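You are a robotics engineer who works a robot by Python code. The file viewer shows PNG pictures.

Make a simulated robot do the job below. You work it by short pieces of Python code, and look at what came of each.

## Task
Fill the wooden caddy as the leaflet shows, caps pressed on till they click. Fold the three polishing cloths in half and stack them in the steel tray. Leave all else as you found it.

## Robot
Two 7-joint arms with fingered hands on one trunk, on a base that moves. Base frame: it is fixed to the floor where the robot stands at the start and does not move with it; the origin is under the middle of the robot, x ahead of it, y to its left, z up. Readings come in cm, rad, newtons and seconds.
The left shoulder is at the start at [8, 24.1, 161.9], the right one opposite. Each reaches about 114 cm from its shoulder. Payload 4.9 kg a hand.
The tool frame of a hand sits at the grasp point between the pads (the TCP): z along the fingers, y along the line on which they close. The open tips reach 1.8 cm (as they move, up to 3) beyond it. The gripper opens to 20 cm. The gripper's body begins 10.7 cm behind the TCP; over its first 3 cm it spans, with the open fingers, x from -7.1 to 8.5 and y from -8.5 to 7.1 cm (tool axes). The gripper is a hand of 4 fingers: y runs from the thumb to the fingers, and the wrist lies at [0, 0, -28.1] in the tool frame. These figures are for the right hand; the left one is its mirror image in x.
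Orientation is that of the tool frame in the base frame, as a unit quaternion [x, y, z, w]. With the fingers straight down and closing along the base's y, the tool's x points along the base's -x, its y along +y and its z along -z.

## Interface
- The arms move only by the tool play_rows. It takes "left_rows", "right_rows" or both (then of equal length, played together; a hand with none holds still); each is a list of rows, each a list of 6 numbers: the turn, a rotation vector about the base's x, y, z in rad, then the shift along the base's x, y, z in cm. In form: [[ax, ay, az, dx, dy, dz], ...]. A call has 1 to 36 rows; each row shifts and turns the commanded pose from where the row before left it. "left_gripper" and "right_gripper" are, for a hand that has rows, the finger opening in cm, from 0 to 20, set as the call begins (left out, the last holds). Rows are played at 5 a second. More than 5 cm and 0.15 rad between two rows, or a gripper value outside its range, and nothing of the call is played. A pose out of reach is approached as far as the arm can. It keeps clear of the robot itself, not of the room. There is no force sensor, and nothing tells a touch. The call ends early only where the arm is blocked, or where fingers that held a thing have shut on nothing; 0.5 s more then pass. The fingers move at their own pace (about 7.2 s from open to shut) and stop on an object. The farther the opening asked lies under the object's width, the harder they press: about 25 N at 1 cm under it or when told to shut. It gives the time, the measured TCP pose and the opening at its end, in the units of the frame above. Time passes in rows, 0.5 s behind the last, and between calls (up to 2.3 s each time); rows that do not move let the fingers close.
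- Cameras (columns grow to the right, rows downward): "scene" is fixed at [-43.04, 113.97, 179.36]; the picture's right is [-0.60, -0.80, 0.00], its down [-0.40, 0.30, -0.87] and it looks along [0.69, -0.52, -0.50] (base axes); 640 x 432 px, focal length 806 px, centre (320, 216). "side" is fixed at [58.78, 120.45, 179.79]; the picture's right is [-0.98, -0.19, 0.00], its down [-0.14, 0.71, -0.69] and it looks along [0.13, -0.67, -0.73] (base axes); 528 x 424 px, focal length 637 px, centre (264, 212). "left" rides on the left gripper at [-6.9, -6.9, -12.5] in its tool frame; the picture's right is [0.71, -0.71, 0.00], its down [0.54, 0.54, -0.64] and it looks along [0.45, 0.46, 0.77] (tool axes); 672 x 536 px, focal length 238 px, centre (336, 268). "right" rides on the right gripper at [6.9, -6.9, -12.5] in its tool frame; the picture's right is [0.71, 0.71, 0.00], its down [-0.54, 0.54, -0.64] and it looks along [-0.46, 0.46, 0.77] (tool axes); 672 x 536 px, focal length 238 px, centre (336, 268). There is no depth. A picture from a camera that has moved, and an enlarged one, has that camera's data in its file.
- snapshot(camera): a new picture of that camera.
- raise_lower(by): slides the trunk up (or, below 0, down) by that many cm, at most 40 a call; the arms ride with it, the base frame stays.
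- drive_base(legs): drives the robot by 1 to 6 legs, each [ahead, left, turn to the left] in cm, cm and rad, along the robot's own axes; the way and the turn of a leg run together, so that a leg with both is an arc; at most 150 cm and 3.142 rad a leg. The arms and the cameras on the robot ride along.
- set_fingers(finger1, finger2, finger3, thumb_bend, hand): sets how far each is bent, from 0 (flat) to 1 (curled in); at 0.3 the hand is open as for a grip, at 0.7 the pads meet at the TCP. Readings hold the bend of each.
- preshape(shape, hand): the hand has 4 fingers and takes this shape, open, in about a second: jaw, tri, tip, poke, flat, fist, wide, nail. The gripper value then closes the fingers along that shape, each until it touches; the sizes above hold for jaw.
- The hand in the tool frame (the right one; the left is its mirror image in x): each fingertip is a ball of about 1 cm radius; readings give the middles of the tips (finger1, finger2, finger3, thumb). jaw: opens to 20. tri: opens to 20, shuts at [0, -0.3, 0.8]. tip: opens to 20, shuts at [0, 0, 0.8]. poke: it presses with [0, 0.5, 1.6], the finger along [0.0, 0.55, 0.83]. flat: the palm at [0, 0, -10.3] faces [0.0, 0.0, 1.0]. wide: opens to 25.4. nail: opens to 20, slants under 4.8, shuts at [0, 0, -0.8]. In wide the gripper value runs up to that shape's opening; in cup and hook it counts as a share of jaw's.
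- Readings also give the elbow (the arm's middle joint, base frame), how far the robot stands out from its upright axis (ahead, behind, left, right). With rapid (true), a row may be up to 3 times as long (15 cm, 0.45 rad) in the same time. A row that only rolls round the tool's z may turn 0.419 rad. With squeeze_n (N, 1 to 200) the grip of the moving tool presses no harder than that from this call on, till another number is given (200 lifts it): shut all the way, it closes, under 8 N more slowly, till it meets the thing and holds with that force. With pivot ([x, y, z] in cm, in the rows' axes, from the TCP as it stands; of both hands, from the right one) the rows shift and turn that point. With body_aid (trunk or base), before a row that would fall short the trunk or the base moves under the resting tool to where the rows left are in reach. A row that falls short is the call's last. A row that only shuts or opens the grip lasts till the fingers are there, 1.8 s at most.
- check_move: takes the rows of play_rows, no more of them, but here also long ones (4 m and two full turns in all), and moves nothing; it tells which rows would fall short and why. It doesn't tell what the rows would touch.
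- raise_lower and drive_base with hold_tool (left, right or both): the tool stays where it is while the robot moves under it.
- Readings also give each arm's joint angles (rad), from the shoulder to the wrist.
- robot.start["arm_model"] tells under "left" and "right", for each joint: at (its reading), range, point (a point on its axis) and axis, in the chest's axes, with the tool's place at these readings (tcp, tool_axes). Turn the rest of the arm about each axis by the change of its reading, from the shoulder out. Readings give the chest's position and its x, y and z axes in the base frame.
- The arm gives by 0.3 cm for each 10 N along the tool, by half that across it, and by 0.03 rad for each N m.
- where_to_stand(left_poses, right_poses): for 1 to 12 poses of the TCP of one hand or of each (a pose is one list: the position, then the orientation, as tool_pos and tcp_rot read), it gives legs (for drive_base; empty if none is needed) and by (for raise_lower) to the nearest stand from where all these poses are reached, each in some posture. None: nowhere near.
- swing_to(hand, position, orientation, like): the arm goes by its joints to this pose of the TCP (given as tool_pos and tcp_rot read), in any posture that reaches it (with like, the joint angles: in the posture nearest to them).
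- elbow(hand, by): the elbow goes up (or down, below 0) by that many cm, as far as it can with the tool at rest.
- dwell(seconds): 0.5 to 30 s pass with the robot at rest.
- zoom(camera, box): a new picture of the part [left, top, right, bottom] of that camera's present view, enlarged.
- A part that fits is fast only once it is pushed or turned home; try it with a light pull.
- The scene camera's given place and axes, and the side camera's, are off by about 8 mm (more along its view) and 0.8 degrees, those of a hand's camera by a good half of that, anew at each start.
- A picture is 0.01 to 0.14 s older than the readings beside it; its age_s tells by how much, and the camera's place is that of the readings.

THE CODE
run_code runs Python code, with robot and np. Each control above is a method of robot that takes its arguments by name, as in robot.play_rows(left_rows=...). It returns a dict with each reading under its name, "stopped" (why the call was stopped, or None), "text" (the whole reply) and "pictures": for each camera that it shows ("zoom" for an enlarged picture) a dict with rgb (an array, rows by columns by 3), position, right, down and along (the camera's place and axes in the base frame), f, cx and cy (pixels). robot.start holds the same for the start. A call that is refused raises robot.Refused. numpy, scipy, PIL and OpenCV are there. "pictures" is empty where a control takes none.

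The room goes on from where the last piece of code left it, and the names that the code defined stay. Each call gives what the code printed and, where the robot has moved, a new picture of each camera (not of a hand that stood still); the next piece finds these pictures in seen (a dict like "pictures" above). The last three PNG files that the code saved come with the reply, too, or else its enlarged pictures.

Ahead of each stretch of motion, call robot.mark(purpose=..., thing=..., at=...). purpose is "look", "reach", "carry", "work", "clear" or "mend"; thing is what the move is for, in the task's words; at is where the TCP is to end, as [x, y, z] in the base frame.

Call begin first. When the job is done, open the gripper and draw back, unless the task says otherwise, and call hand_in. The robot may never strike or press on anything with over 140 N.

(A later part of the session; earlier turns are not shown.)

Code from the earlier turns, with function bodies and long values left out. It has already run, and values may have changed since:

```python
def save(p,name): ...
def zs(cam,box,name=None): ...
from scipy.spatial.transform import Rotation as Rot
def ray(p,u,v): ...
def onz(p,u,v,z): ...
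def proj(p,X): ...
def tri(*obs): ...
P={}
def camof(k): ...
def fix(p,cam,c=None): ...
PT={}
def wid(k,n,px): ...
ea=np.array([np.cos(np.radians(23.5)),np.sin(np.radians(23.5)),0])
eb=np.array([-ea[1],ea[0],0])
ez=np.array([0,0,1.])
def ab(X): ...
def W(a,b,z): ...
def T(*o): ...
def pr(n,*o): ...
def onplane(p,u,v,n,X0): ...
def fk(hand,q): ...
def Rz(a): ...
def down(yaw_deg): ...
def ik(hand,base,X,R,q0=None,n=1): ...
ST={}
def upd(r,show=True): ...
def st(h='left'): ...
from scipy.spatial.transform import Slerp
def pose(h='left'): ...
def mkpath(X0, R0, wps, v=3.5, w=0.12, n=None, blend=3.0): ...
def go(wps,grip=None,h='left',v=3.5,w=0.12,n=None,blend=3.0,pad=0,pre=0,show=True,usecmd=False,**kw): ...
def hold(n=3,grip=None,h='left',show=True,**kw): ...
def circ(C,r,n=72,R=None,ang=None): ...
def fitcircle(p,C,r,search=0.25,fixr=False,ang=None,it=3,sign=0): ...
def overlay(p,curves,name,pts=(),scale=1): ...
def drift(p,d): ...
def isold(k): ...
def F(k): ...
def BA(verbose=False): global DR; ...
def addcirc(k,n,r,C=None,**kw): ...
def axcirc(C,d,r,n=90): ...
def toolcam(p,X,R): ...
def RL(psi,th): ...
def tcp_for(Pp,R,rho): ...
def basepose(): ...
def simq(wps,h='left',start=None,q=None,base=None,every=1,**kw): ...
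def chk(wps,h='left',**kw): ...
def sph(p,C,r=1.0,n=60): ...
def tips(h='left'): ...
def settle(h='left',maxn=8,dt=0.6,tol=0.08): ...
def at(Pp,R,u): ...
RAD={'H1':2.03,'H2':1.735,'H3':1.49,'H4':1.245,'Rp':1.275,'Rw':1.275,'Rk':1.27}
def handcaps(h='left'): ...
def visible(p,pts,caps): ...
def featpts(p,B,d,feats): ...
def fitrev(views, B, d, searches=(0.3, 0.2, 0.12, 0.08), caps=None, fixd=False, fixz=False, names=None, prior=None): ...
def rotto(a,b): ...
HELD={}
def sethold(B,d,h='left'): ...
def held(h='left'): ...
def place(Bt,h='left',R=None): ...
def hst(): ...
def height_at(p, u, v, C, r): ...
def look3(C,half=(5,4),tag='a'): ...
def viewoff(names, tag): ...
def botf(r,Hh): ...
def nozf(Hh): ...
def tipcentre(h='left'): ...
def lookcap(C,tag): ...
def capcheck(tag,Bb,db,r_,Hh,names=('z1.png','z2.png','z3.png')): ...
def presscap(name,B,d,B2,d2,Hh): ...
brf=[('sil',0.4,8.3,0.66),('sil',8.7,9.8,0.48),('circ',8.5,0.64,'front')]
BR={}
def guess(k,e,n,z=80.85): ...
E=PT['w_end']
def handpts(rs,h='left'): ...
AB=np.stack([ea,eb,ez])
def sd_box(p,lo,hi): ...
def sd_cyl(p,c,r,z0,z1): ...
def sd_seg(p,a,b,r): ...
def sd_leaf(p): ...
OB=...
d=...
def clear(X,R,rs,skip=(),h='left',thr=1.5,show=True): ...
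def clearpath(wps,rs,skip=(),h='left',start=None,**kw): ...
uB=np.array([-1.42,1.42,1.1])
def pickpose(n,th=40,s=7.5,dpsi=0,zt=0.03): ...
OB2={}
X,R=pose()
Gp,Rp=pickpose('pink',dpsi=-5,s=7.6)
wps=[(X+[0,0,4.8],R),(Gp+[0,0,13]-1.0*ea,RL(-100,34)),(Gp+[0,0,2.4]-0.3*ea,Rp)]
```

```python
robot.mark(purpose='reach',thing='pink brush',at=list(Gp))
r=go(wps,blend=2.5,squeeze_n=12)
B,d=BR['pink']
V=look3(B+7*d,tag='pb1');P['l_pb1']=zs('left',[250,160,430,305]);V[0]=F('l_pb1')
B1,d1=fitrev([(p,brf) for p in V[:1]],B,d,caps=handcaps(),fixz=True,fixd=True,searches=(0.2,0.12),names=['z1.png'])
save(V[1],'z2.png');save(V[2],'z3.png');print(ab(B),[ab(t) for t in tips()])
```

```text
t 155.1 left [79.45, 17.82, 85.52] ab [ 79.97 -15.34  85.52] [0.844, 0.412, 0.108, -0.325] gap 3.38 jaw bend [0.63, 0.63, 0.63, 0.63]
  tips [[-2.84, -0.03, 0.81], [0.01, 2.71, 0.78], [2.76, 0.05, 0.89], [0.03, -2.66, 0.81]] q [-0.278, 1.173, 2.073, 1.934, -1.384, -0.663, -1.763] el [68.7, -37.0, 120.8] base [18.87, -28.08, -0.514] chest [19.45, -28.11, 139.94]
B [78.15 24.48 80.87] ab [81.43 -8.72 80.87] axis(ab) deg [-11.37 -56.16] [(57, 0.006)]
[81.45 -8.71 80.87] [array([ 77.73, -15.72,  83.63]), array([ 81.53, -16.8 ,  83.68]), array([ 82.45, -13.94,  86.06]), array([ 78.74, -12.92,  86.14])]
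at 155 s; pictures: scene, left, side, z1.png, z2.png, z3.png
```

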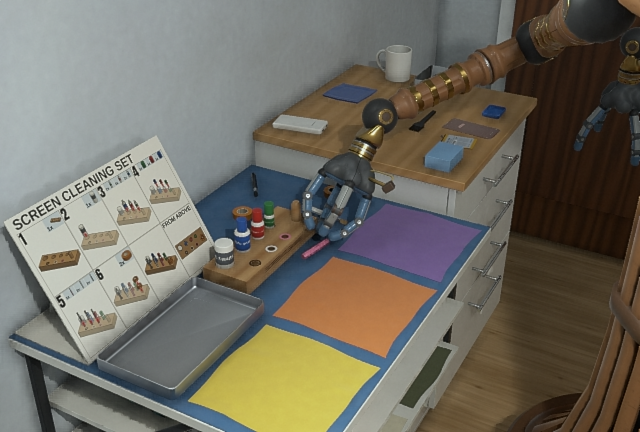

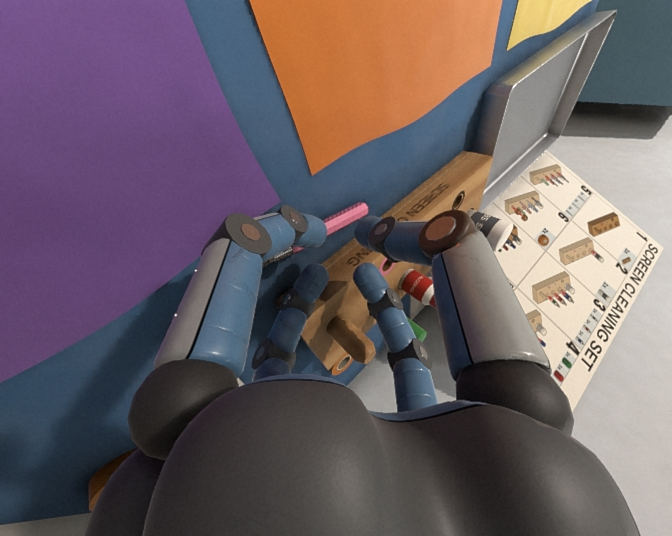

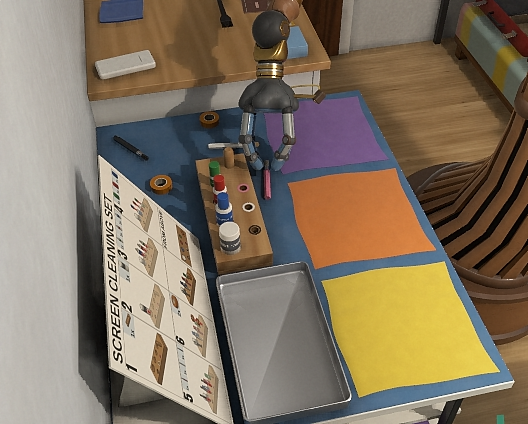

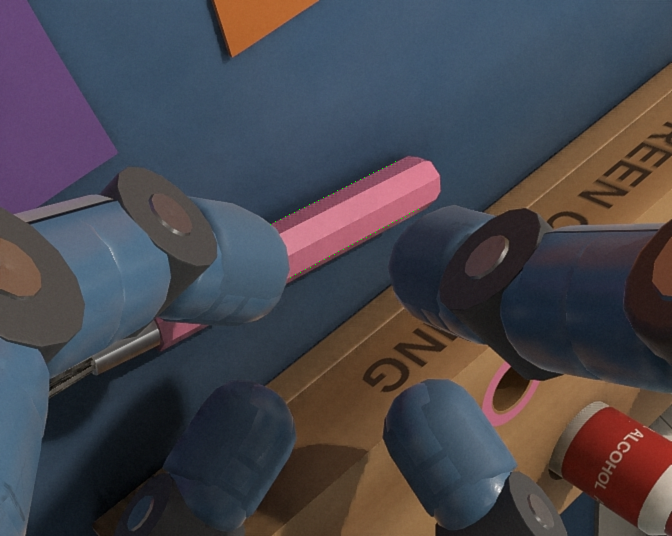

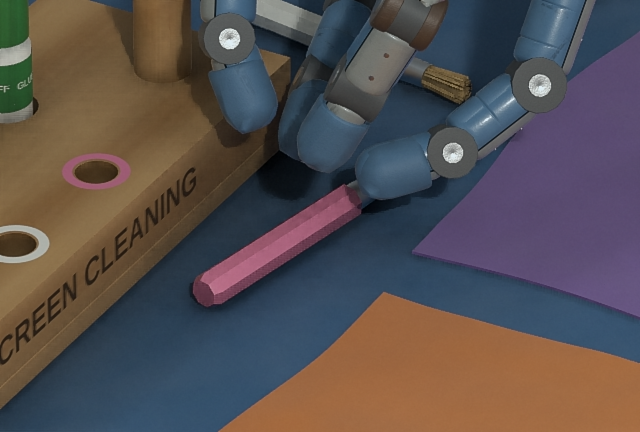

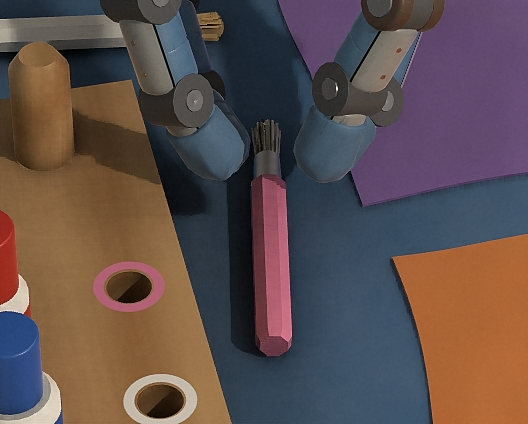

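```python
r=go([(Gp+[0,0,1.2]-0.05*ea,Rp),(Gp,Rp)],v=1.0,blend=0.4);print('short',pose()[0]-Gp,[ab(t) for t in tips()])
r=upd(robot.set_fingers(finger1=0.7,finger2=0.7,hand='left'));settle();print([ab(t) for t in tips()])
V=look3(B+7*d,tag='pb2');P['l_pb2']=zs('left',[250,160,430,305],'z1.png');save(V[1],'z2.png');save(V[2],'z3.png')
```

```text
t 156.9 left [79.67, 17.85, 83.17] ab [ 80.18 -15.4   83.17] [0.844, 0.414, 0.11, -0.321] gap 3.38 jaw bend [0.63, 0.63, 0.63, 0.63]
  tips [[-2.67, -0.02, 0.73], [0.01, 2.71, 0.78], [2.76, 0.05, 0.89], [0.03, -2.66, 0.81]] q [-0.272, 1.141, 2.091, 1.89, -1.368, -0.651, -1.733] el [68.4, -36.3, 119.5] base [18.87, -28.08, -0.514] chest [19.44, -28.12, 139.94]
short [ 0.02 -0.04  0.06] [array([ 78.08, -15.8 ,  81.41]), array([ 81.76, -16.87,  81.35]), array([ 82.66, -13.99,  83.71]), array([ 78.95, -12.98,  83.76])]
settled 3 160.0 [0.67, 0.64, 0.63, 0.63] [[-1.6, 0.07, 1.06], [0.11, 2.42, 0.91], [2.76, 0.05, 0.89], [0.03, -2.66, 0.81]]
[array([ 79.07, -15.31,  81.52]), array([ 81.7 , -16.54,  81.35]), array([ 82.65, -13.99,  83.63]), array([ 78.94, -12.97,  83.69])]
at 160 s; pictures: scene, left, side, z1.png, z2.png, z3.png
```

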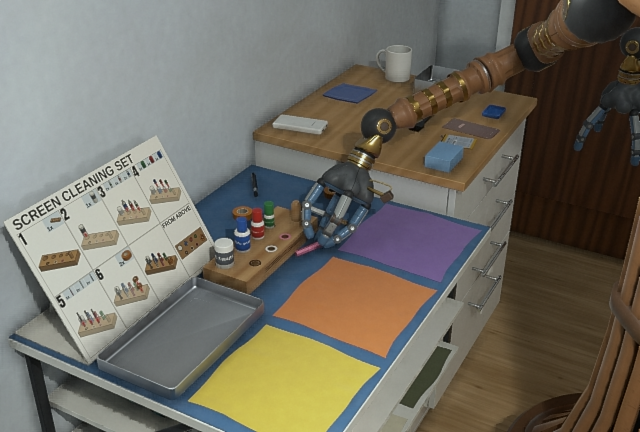

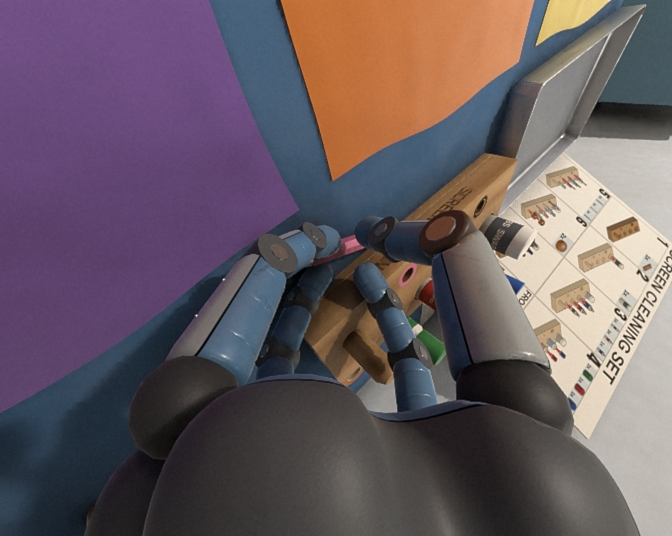

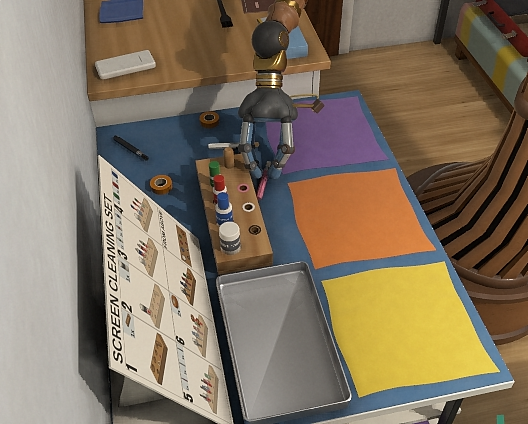

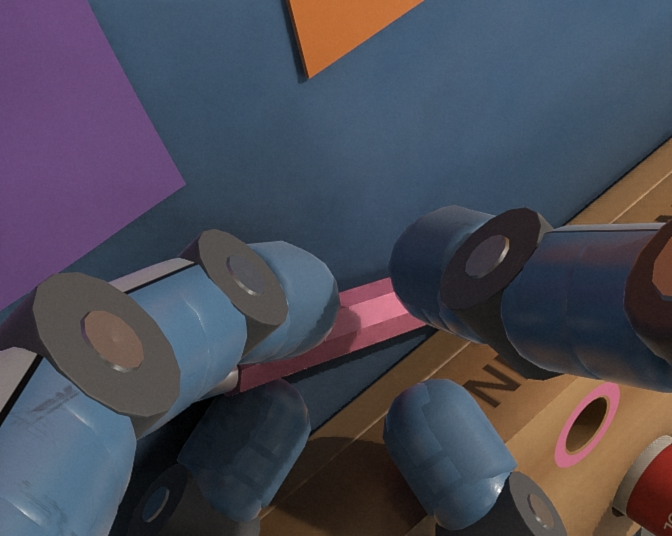

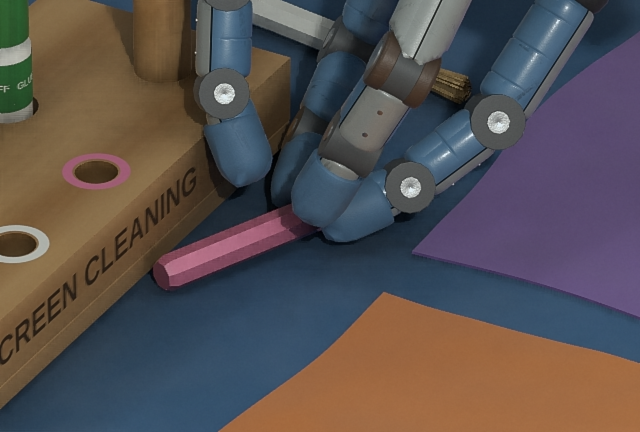

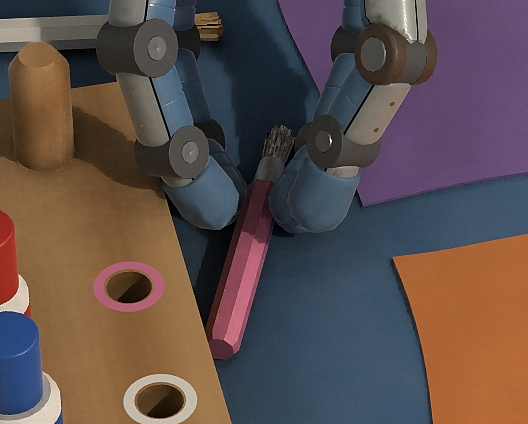

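```python
X,R=pose()
robot.mark(purpose='carry',thing='pink brush',at=list(W(84,-9,90)))
r=go([(X+[0,0,1.0]-0.3*ea,R),(X+[0,0,5]-1.5*ea,R)],v=1.2,blend=0.6);print([ab(t) for t in tips()])
V=look3(B+6*d+[0,0,5],tag='pb3');P['l_pb3']=zs('left',[250,160,430,305],'z1.png');save(V[1],'z2.png');save(V[2],'z3.png')
```

```text
t 161.7 left [78.23, 17.19, 88.02] ab [ 78.6  -15.43  88.02] [0.845, 0.413, 0.111, -0.321] gap 1.56 fingers bend [0.67, 0.64, 0.63, 0.63]
  tips [[-1.41, -0.05, 1.05], [0.11, 2.42, 0.91], [2.76, 0.05, 0.89], [0.03, -2.66, 0.81]] q [-0.307, 1.204, 2.065, 2.018, -1.344, -0.688, -1.833] el [68.4, -38.3, 122.0] base [18.87, -28.08, -0.514] chest [19.44, -28.12, 139.82]
[array([ 77.59, -15.2 ,  86.6 ]), array([ 80.12, -16.58,  86.28]), array([ 81.08, -14.03,  88.56]), array([ 77.37, -13.  ,  88.61])]
at 162 s; pictures: scene, left, side, z1.png, z2.png, z3.png
```

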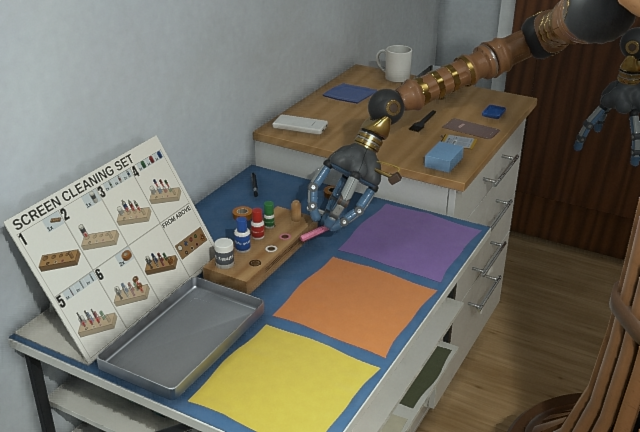

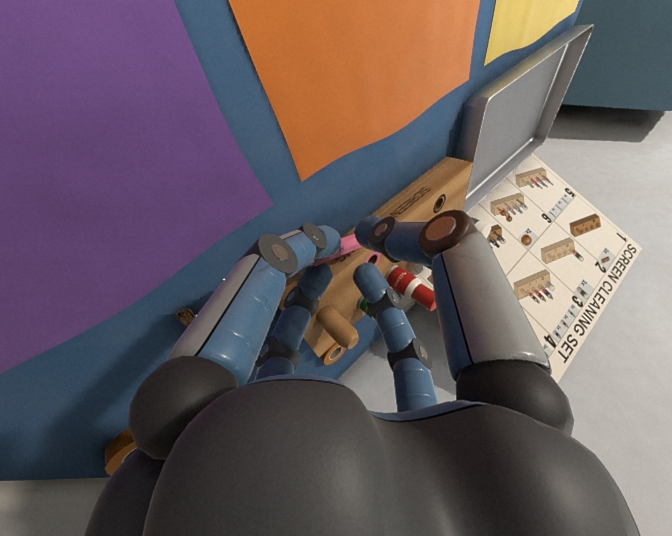

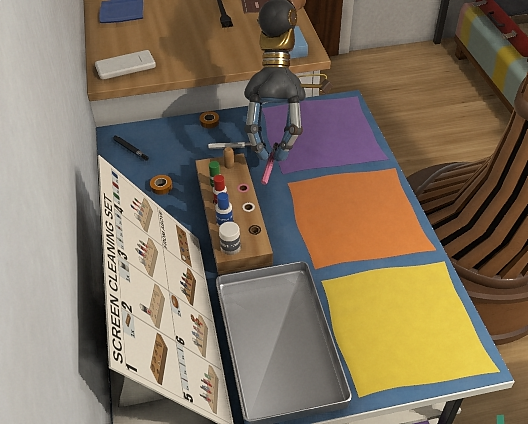

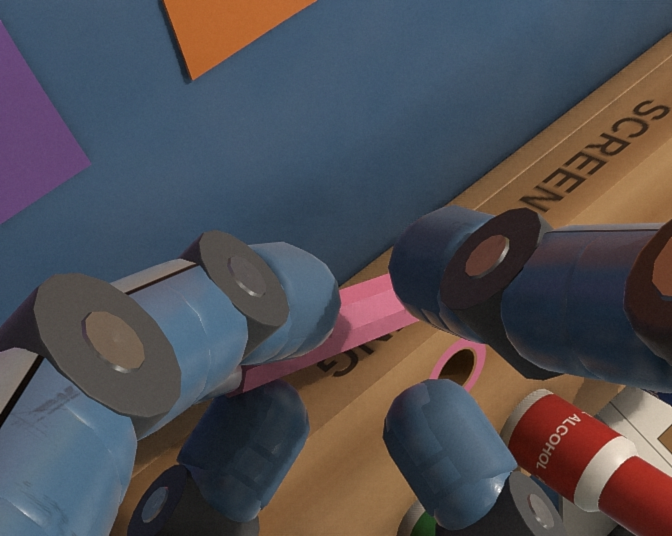

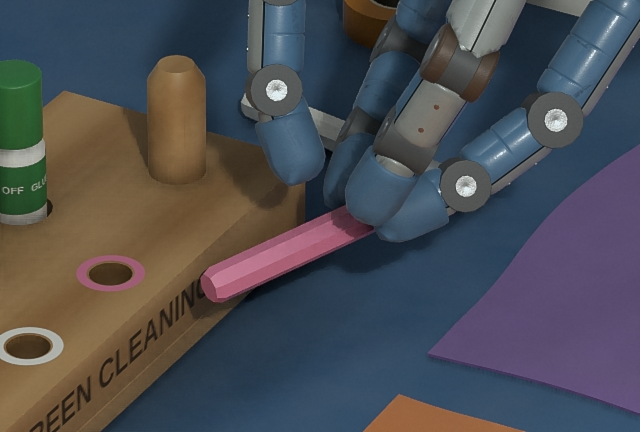

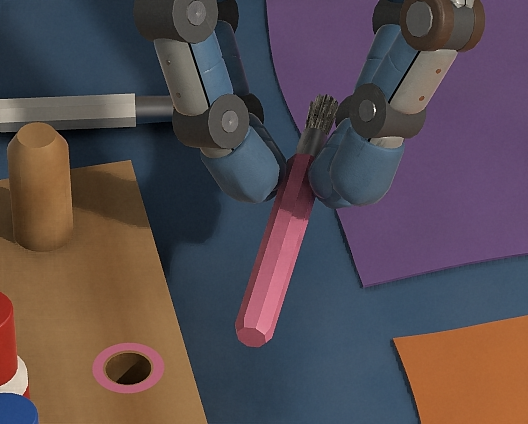

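```python
E,e=T(('sc_pb3',214,283),('si_pb3',255,333));print(ab(E),e)
X,R=pose();Pp=np.mean(tips()[:2],0);d0=Pp-[0,0,0.5]-E;d0/=np.linalg.norm(d0)
brf=[('sil',0.4,8.3,0.66),('sil',8.7,9.8,0.48),('circ',8.5,0.64,'front'),('circ',0.0,0.48,'front')]
B,d=fitrev([(F(k),brf) for k in('l_pb3','sc_pb3','si_pb3')],E,d0,caps=handcaps(),searches=(0.25,0.15,0.1),names=['z1.png','z2.png','z3.png'])
sethold(B,d);print(HELD,'pinch s',(Pp-B)@d,'off',np.linalg.norm(np.cross(Pp-B,d)))
def rsnow(h='left'): return [float(np.hypot(t[0],t[1])) for t in ST[h+'_fingertips']]
H=PT['Rp'].copy()
for psi in(0,-20,-35):
    t=place([H[0],H[1],81.4],R=RL(psi,-50));print(psi,ab(-t[1][:,2]),end=' ');clear(*t,rsnow(),skip=['b_pink'])
```

```text
[81.99 -9.28 85.29] [0.05, 0.05]
B [78.95 24.35 85.19] ab [82.11 -9.15 85.19] axis(ab) deg [-25.32 -51.19] [(36, 0.007), (95, 0.031), (106, 0.037)]
{'B': array([ 3.66, -1.41,  6.67]), 'd': array([-0.62,  0.38, -0.69])} pinch s 7.566808163980813 off 0.6504670122908092
0 [-0.72  0.11  0.69] {'caddy': (1.44, 0)}
-20 [-0.63  0.35  0.69] {'caddy': (1.32, 0)}
-35 [-0.52  0.5   0.69] {'caddy': (1.31, 0)}
at 162 s; pictures: z1.png, z2.png, z3.png
```

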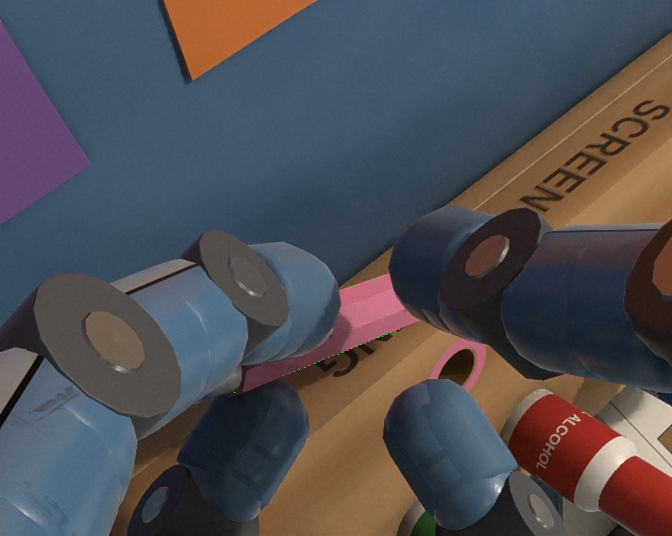

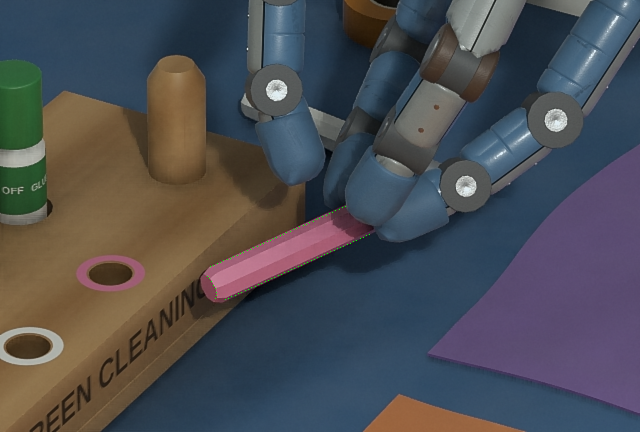

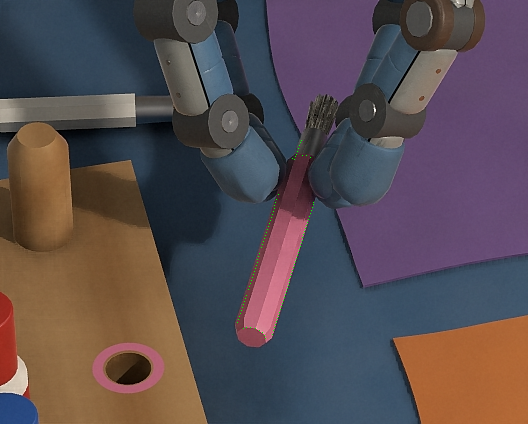

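```python
def heldclear(wps,L=11.9,rad=0.66,skip=(),**kw):
    X,R=pose();best={}
    for i,row in enumerate(mkpath(X,R,wps,**kw)):
        for f in range(3):
            X=X+np.array(row[3:])/3;R=Rot.from_rotvec(np.array(row[:3])/3).as_matrix()@R
            p=(X+(HELD['B']+np.outer(np.linspace(rad,L,12),HELD['d']))@R.T)@AB.T
            for n,fn in OB.items():
                if n in skip: continue
                v=fn(p).min()-rad
                if v<2 and(n not in best or v<best[n][0]):best[n]=(round(float(v),2),i)
    print('held clearance',best)
OB.pop('b_pink')
t=place(H+[0,0,1.0],R=RL(-5,-50));X,R=pose()
Rm=Slerp([0,1],Rot.from_matrix([R,t[1]]))(0.55).as_matrix()
wps=[(W(78,-12,95),Rm),(t[0]+[0,0,2.5]-0.5*ea,t[1]),t]
simq(wps);clearpath(wps,rsnow());heldclear(wps)
robot.mark(purpose='carry',thing='pink brush',at=list(place([H[0],H[1],81.4],R=t[1])[0]))
r=go(wps,blend=2.5);hst()
brf=[('sil',0.4,8.3,0.645),('sil',8.7,9.8,0.48),('circ',8.5,0.64,'front'),('circ',0.2,0.63,'front')]
def lookbr(H,tag):
    V=look3(H+[0,0,4.5],tag=tag);P['l_'+tag]=zs('left',[275,160,445,296]);V[0]=F('l_'+tag);return V
V=lookbr(H,'pb4')
B,d=fitrev([(p,brf) for p in V],*held(),caps=handcaps(),searches=(0.35,0.25,0.15,0.1),names=['z1.png','z2.png','z3.png']);print(ab(H))
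```

```text
22 rows; min [-0.29  1.21  2.03  2.02 -1.33 -1.48 -1.87] max [ 0.68  1.69  2.39  2.25 -0.54 -0.7  -1.5 ] end [ 0.68  1.65  2.39  2.14 -0.54 -1.47 -1.51] err 0.00 elbow z 122 [ 81.7   -0.75 140.41]
clearance 22 rows {}
held clearance {'caddy': (1.01, 21)}
t 167.0 left [81.29, 24.68, 92.64] ab [84.39 -9.78 92.64] [0.176, 0.903, 0.138, 0.366] gap 1.56 fingers bend [0.67, 0.64, 0.63, 0.63]
  tips [[-1.41, -0.05, 1.05], [0.11, 2.42, 0.91], [2.76, 0.05, 0.89], [0.03, -2.66, 0.81]] q [0.593, 1.571, 2.316, 2.147, -0.483, -1.532, -1.398] el [82.0, -4.1, 137.2] base [18.87, -28.08, -0.514] chest [19.46, -27.92, 140.07]
held [86.62 -9.59 85.24] tilt [ 0.29 -0.33] tips z [np.float64(92.76), np.float64(92.86), np.float64(90.35), np.float64(91.05)]
B [82.86 25.73 85.08] ab [86.25 -9.44 85.08] axis(ab) deg [ 2.56 -1.93] [(35, 0.021), (87, 0.016), (107, 0.019)]
[86.58 -9.59 84.23]
at 167 s; pictures: scene, left, side, z1.png, z2.png, z3.png
```

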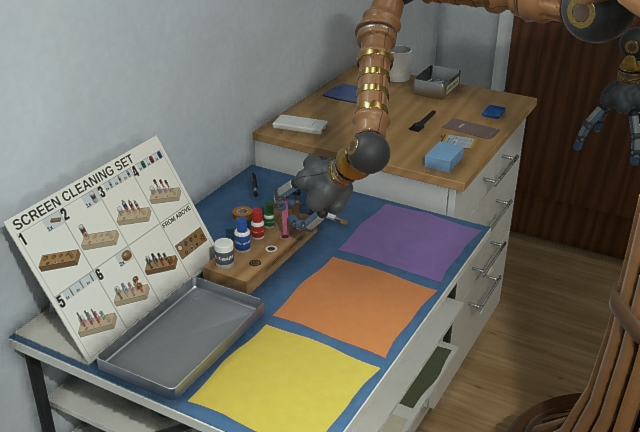

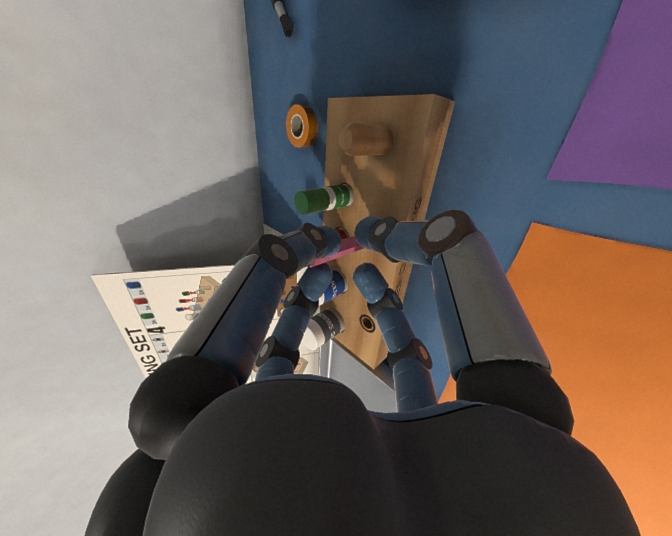

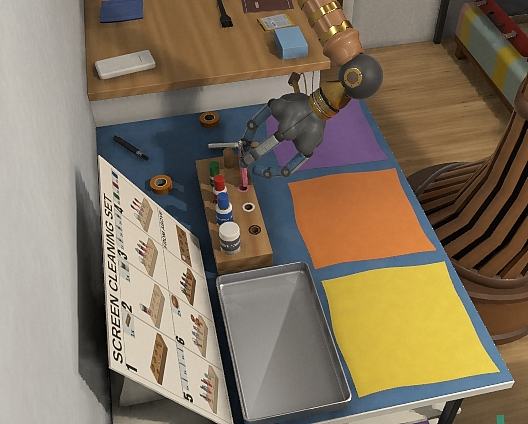

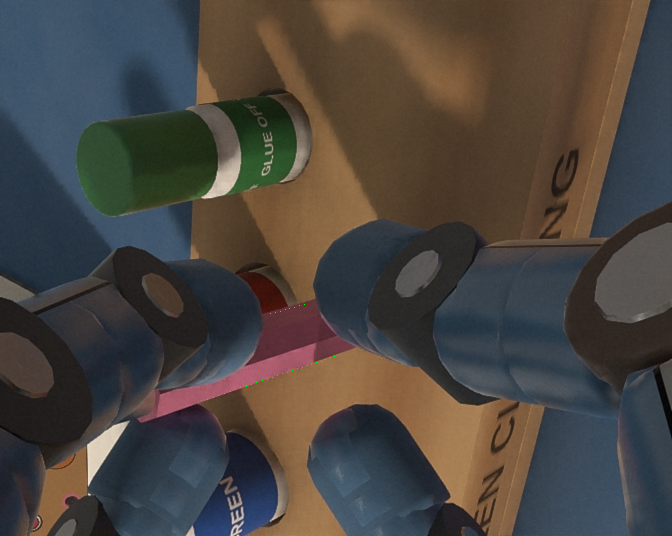

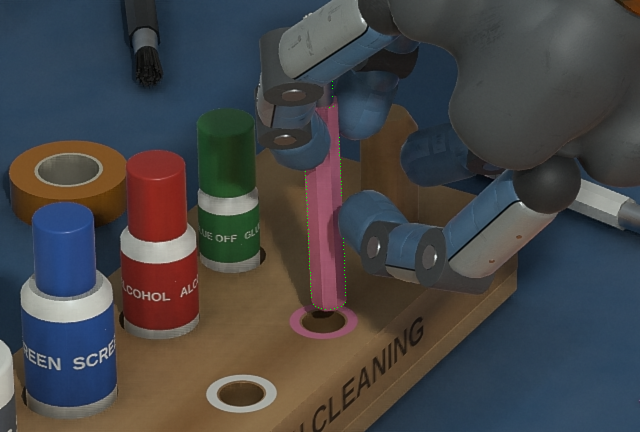

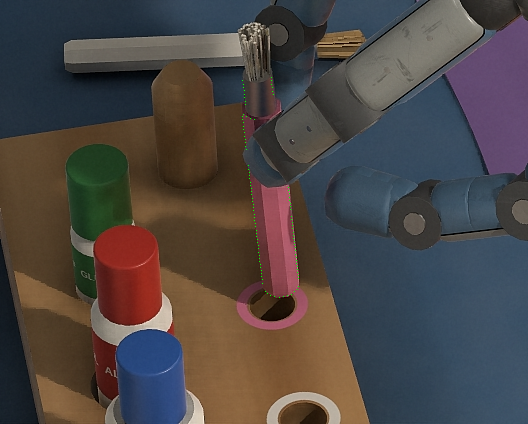

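```python
for k in('sc_pb4','si_pb4'): print(ab(fitcircle(F(k),PT['Rw'],RAD['Rw'],search=0.15)[0]-PT['Rw']))
sethold(B,d)
r=go([place(H+[0,0,0.3])],n=2,show=False);hst()
V=lookbr(H,'pb5')
B,d=fitrev([(p,brf) for p in V],*held(),caps=handcaps(),searches=(0.2,0.12,0.08),names=['z1.png','z2.png','z3.png']);print(ab(H))
```

```text
[ 0.01 -0.02  0.  ]
[ 0.   -0.02  0.  ]
held [86.55 -9.58 84.58] tilt [-0.11  0.15] tips z [np.float64(92.28), np.float64(92.3), np.float64(89.69), np.float64(90.51)]
B [83.22 25.73 84.6 ] ab [86.58 -9.58 84.6 ] axis(ab) deg [-0.11  0.46] [(34, 0.011), (83, 0.022), (111, 0.015)]
[86.58 -9.59 84.23]
at 168 s; pictures: scene, left, side, z1.png, z2.png, z3.png
```

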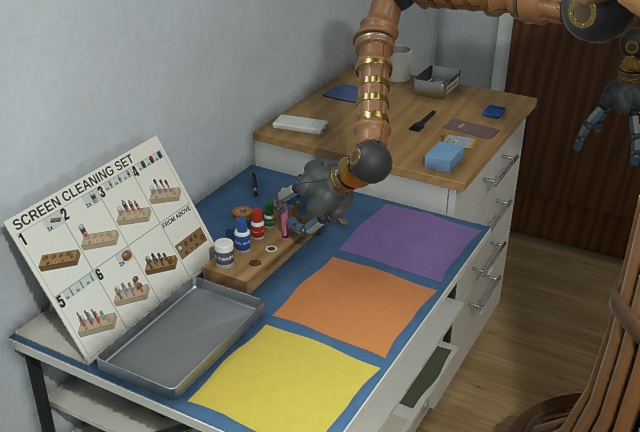

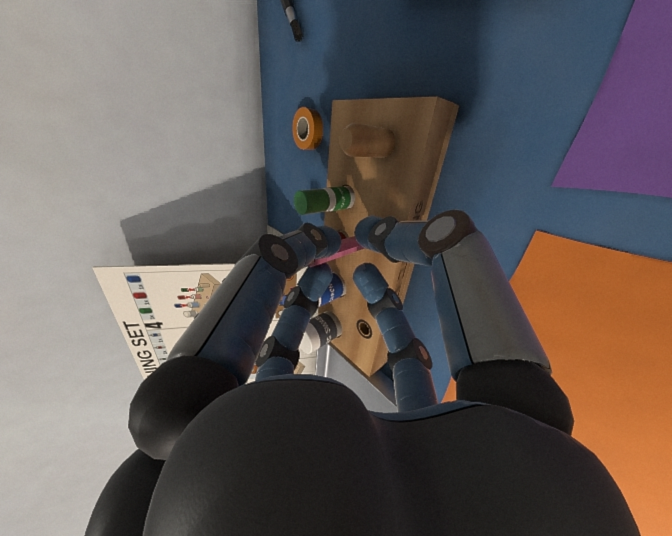

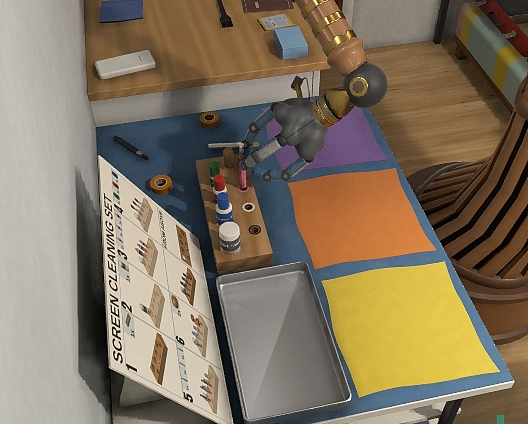

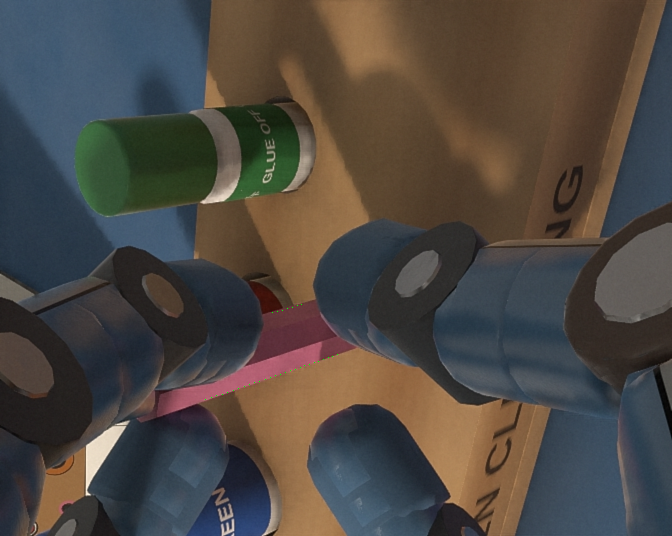

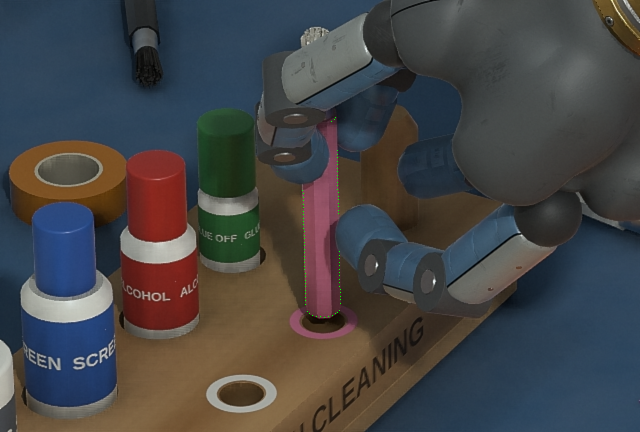

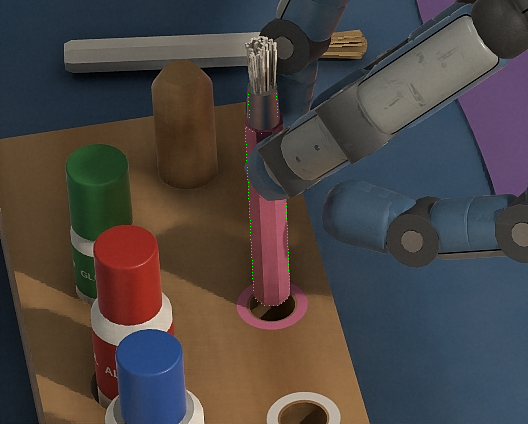

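```python
sethold(B,d)
r=go([place(H+[0,0,-0.3]),place([H[0],H[1],81.42])],v=0.9,blend=0.2);hst()
V=lookbr(H,'pb6')
B,d=fitrev([(p,[f if f[0]!='sil' or f[1]>1 else ('sil',3.2,8.3,0.645) for f in brf[:3]]) for p in V],*held(),caps=handcaps(),searches=(0.2,0.12,0.08),names=[None,'z2.png','z3.png'])
```

```text
t 169.7 left [81.3, 24.74, 88.88] ab [84.42 -9.73 88.88] [0.172, 0.894, 0.139, 0.39] gap 1.56 fingers bend [0.67, 0.64, 0.63, 0.63]
  tips [[-1.41, -0.05, 1.05], [0.11, 2.42, 0.91], [2.76, 0.05, 0.89], [0.03, -2.66, 0.81]] q [0.597, 1.457, 2.342, 2.075, -0.379, -1.59, -1.375] el [81.4, -4.1, 132.0] base [18.87, -28.08, -0.514] chest [19.45, -27.92, 139.93]
held [86.64 -9.6  81.42] tilt [ 0.02 -0.08] tips z [np.float64(89.09), np.float64(89.14), np.float64(86.52), np.float64(87.31)]
B [83.28 25.73 81.5 ] ab [86.63 -9.61 81.5 ] axis(ab) deg [-0.48 -0.22] [(34, 0.006), (34, 0.013), (53, 0.021)]
at 170 s; pictures: scene, left, side, z2.png, z3.png
```

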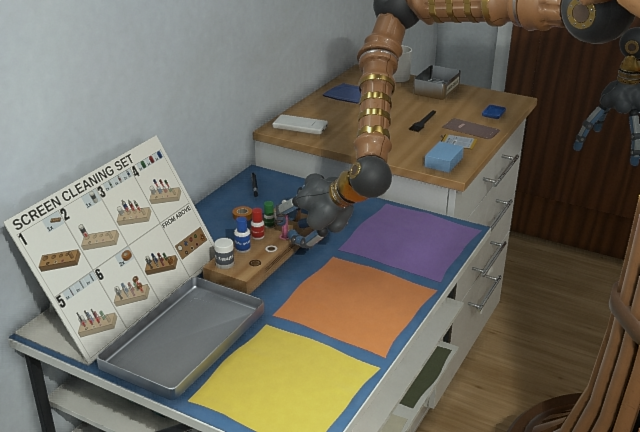

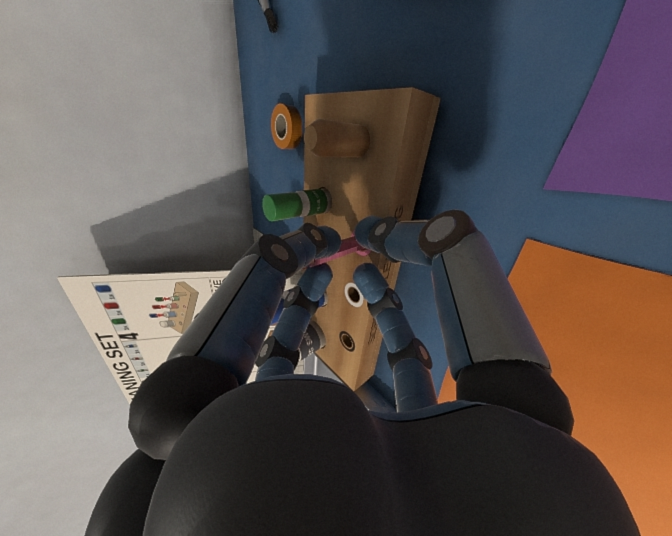

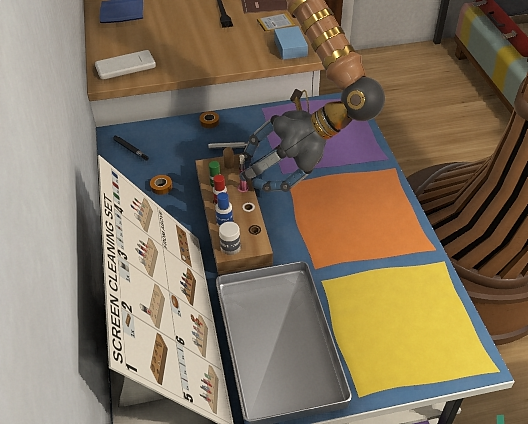

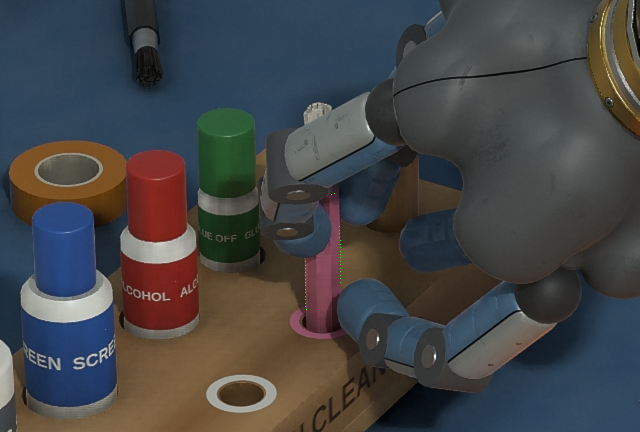

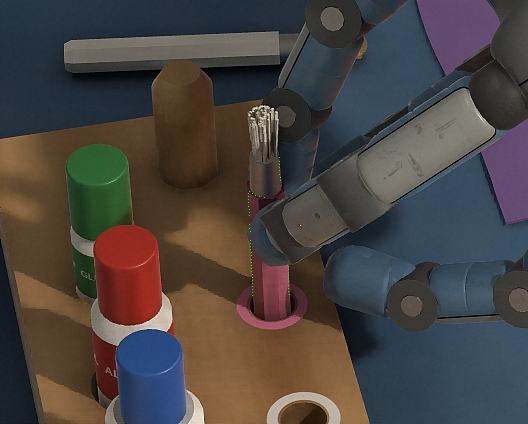

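```python
X,R=pose();OB['in_pink']=OB2['in_pink']
robot.mark(purpose='clear',thing='pink brush',at=list(X-4*R[:,2]))
r=hold(1,grip=3.5)
Gp,Rp=pickpose('white',zt=0.05)
def rollto(R0,R1,f,sign):
    # interpolate with the roll about the tool's z taken in a chosen direction
    A=rotto(R0[:,2],R1[:,2]);M=(A@R0).T@R1;ang=np.arctan2(M[1,0],M[0,0])
    if np.sign(ang)!=sign: ang+=sign*2*np.pi
    return Rot.from_rotvec(Rot.from_matrix(A).as_rotvec()*f).as_matrix()@R0@Rz(ang*f)
for sg in(1,-1):
    wps=[(X-4.5*ea+[0,0,2.5],R),(W(77,-17,94),rollto(R,Rp,0.45,sg)),(Gp+[0,0,7]-1.5*ea,rollto(R,Rp,0.92,sg)),(Gp+[0,0,2.2],Rp)]
    simq(wps,w=0.135);clearpath(wps,[2.75]*4,w=0.135)
```

```text
t 170.4 left [81.3, 24.74, 88.86] ab [84.42 -9.73 88.86] [0.172, 0.894, 0.139, 0.39] gap 3.04 jaw bend [0.66, 0.63, 0.62, 0.62]
  tips [[-1.59, -0.02, 1.16], [0.12, 2.6, 1.0], [2.93, -0.04, 0.79], [0.02, -3.05, 0.84]] q [0.597, 1.457, 2.342, 2.075, -0.377, -1.59, -1.375] el [81.4, -4.1, 132.0] base [18.87, -28.08, -0.514] chest [19.45, -27.92, 139.93]
29 rows; min [-0.95  0.38  2.06  2.09 -0.39 -1.77 -2.95] max [ 0.6   1.46  2.34  2.38  0.06 -1.31 -1.38] end [-0.95  0.38  2.16  2.12  0.06 -1.31 -2.95] err 0.00 elbow z 98 [ 43.13 -24.94  97.56]
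clearance 29 rows {'caddy': (1.64, 0, 0), 'in_pink': (0.11, 0, 0), 'b_white': (1.56, 0, 28)}
26 rows; min [ 0.22  1.45  2.33  2.09 -0.46 -1.68 -1.4 ] max [ 0.7   1.71  2.52  2.38 -0.21 -1.14  1.64] end [ 0.22  1.59  2.52  2.12 -0.21 -1.14  1.64] err 0.00 elbow z 132 [ 81.57 -21.57 137.44]
clearance 26 rows {'caddy': (1.64, 0, 0), 'in_pink': (0.11, 0, 0), 'b_white': (1.56, 0, 25)}
at 170 s; pictures: scene, left, side
```

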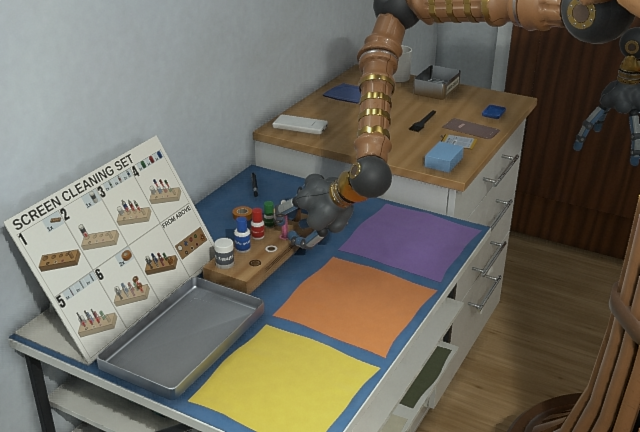

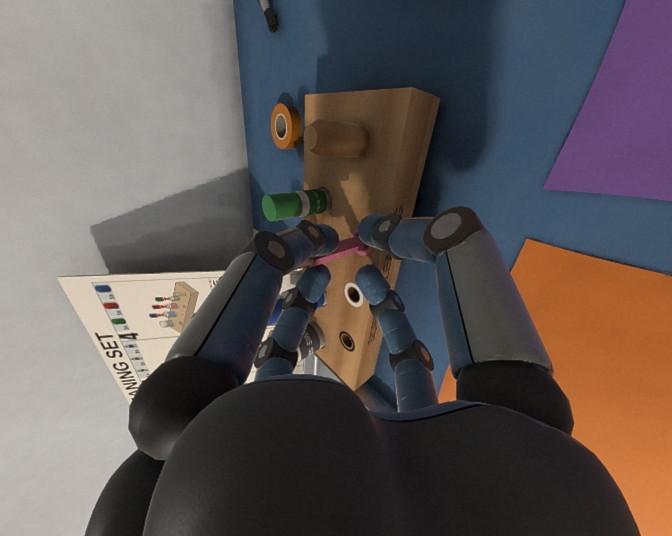

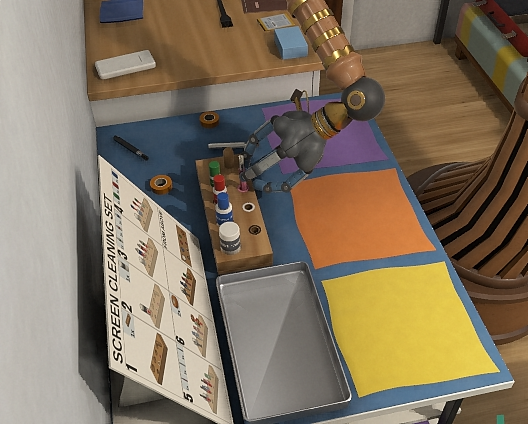

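```python
r=hold(3,grip=3.6);print(rsnow())
```

```text
t 171.4 left [81.3, 24.74, 88.86] ab [84.42 -9.73 88.86] [0.172, 0.894, 0.139, 0.39] gap 3.5 jaw bend [0.63, 0.63, 0.63, 0.63]
  tips [[-2.8, 0.0, 0.8], [0.0, 2.77, 0.94], [2.78, -0.1, 0.82], [-0.03, -2.79, 0.82]] q [0.597, 1.457, 2.342, 2.075, -0.377, -1.59, -1.375] el [81.4, -4.1, 132.0] base [18.87, -28.08, -0.514] chest [19.46, -27.92, 139.93]
[2.8, 2.77, 2.7817979797246237, 2.790161285660741]
at 171 s; pictures: scene, side
```

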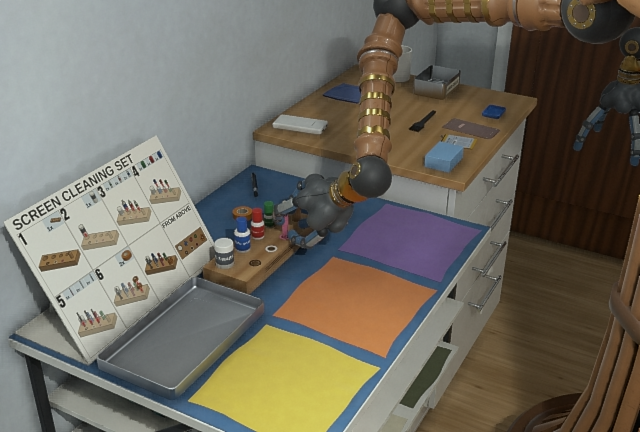

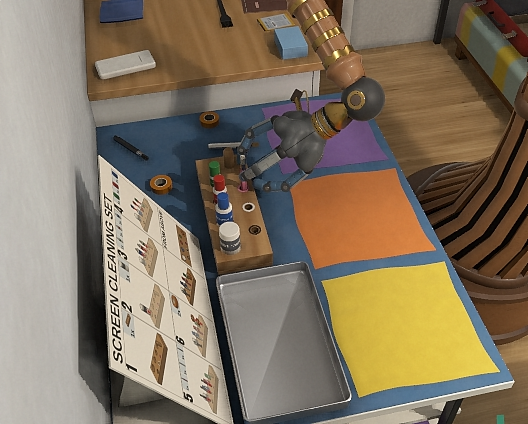

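```python
X,R=pose();sg=-1
wps=[(X-4.5*ea+[0,0,2.5],R),(W(77,-17,94),rollto(R,Rp,0.45,sg)),(Gp+[0,0,7]-1.5*ea,rollto(R,Rp,0.92,sg)),(Gp+[0,0,2.2],Rp)]
chk(wps,w=0.135)
robot.mark(purpose='reach',thing='white brush',at=list(Gp))
r=go(wps,w=0.135)
B,d=BR['white']
V=look3(B+7*d,tag='wb1');P['l_wb1']=zs('left',[250,160,430,305]);V[0]=F('l_wb1')
B1,d1=fitrev([(p,brf[:3]) for p in V],B,d,caps=handcaps(),searches=(0.2,0.12),names=['z1.png','z2.png',None])
print(ab(B),[ab(t) for t in tips()]);P['sc_z']=zs('scene',[205,175,325,275],'z3.png')
```

```text
every row is in reach
left fingertips at the last pose, as now bent (base frame): [[87.1, 10.2, 83.4], [88.1, 6.4, 83.4], [91.0, 7.1, 86.0], [90.0, 10.9, 86.0]]
t 177.1 left [88.53, 8.55, 85.34] ab [ 84.6  -27.46  85.34] [0.905, -0.254, 0.298, -0.165] gap 3.5 jaw bend [0.63, 0.63, 0.63, 0.63]
  tips [[-2.8, 0.0, 0.8], [0.0, 2.77, 0.94], [2.78, -0.1, 0.82], [-0.03, -2.79, 0.82]] q [0.166, 1.553, 2.475, 2.131, -0.211, -1.166, 1.721] el [80.6, -23.5, 136.0] base [18.87, -28.08, -0.514] chest [19.48, -28.05, 139.96]
B [94.89 10.56 81.27] ab [ 91.23 -28.15  81.27] axis(ab) deg [-56.59   8.86] [(54, 0.014), (79, 0.015), (85, 0.01)]
[ 91.19 -28.58  80.9 ] [array([ 83.94, -25.34,  83.45]), array([ 83.37, -29.24,  83.37]), array([ 86.33, -29.68,  86.02]), array([ 86.93, -25.84,  85.95])]
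at 177 s; pictures: scene, left, side, z1.png, z2.png, z3.png
```

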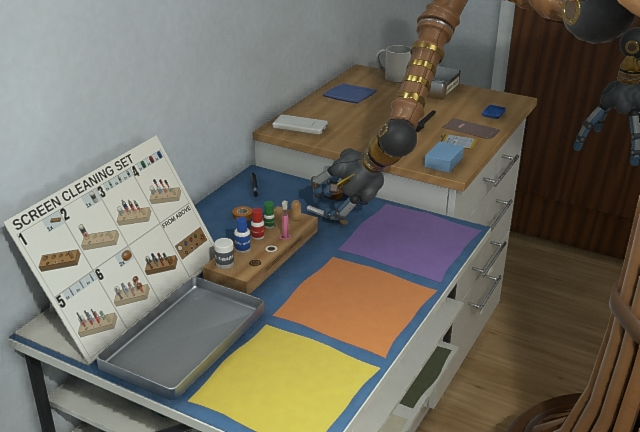

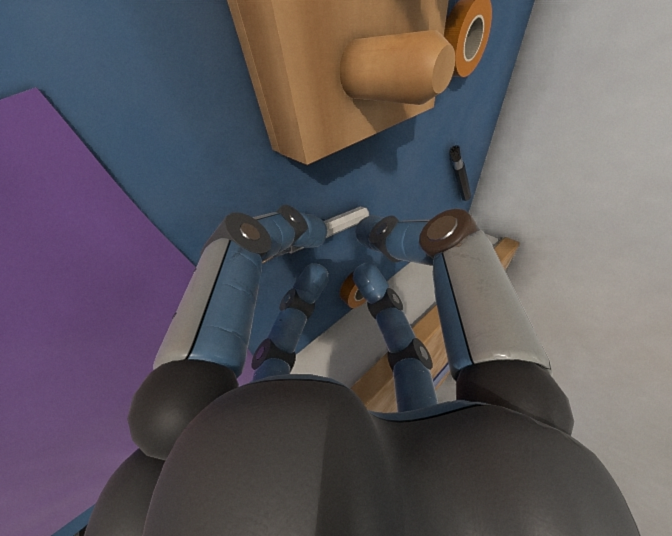

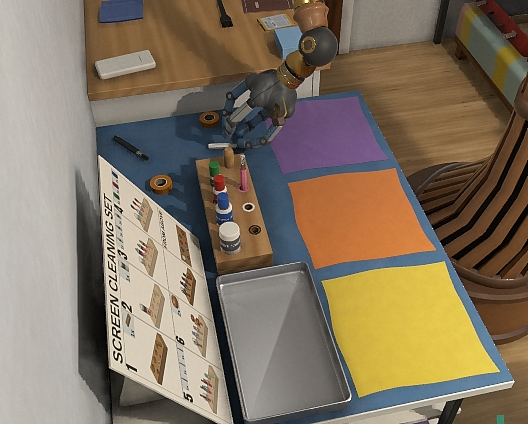

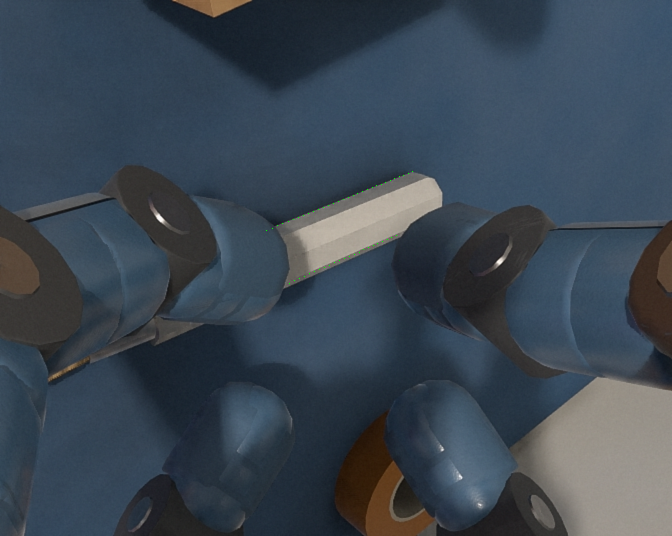

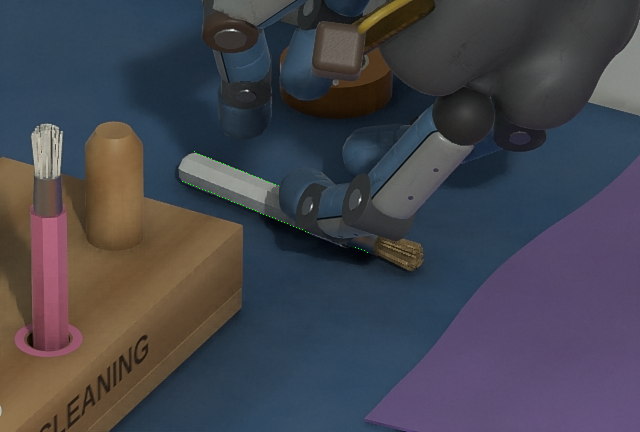

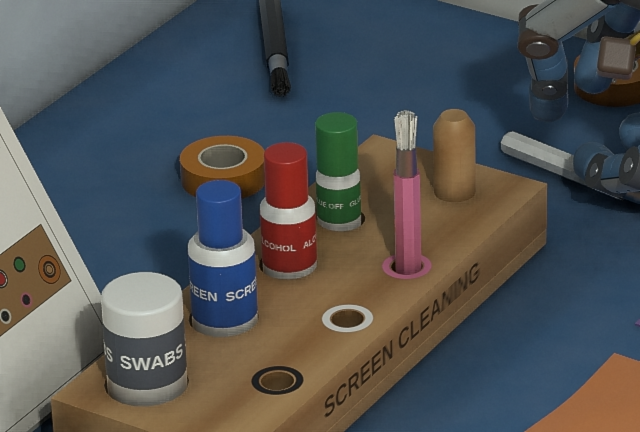

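```python
P['l_wb1b']=zs('left',[260,0,500,190]);P['l_wb1c']=zs('left',[0,60,100,140])
overlay(F('l_wb1b'),[circ(PT['peg'],0.7),circ(PT['tapeA'],1.225)],'z1.png',pts=[PT['cC'],PT['cD']])
overlay(F('l_wb1c'),[],'z2.png',pts=[PT['PFL']])
addcirc('l_wb1b','peg',0.7,search=0.3);addcirc('l_wb1b','tapeA',1.225,search=0.3)
```

```text
l_wb1b peg [87.97 19.4  88.92] d [0.18 0.17 0.  ] r 0.706 e 0.003 frac 0.96
l_wb1b tapeA [102.51  24.81  81.75] d [0.2  0.15 0.  ] r 1.303 e 0.016 frac 0.69
at 177 s; pictures: z1.png, z2.png
```

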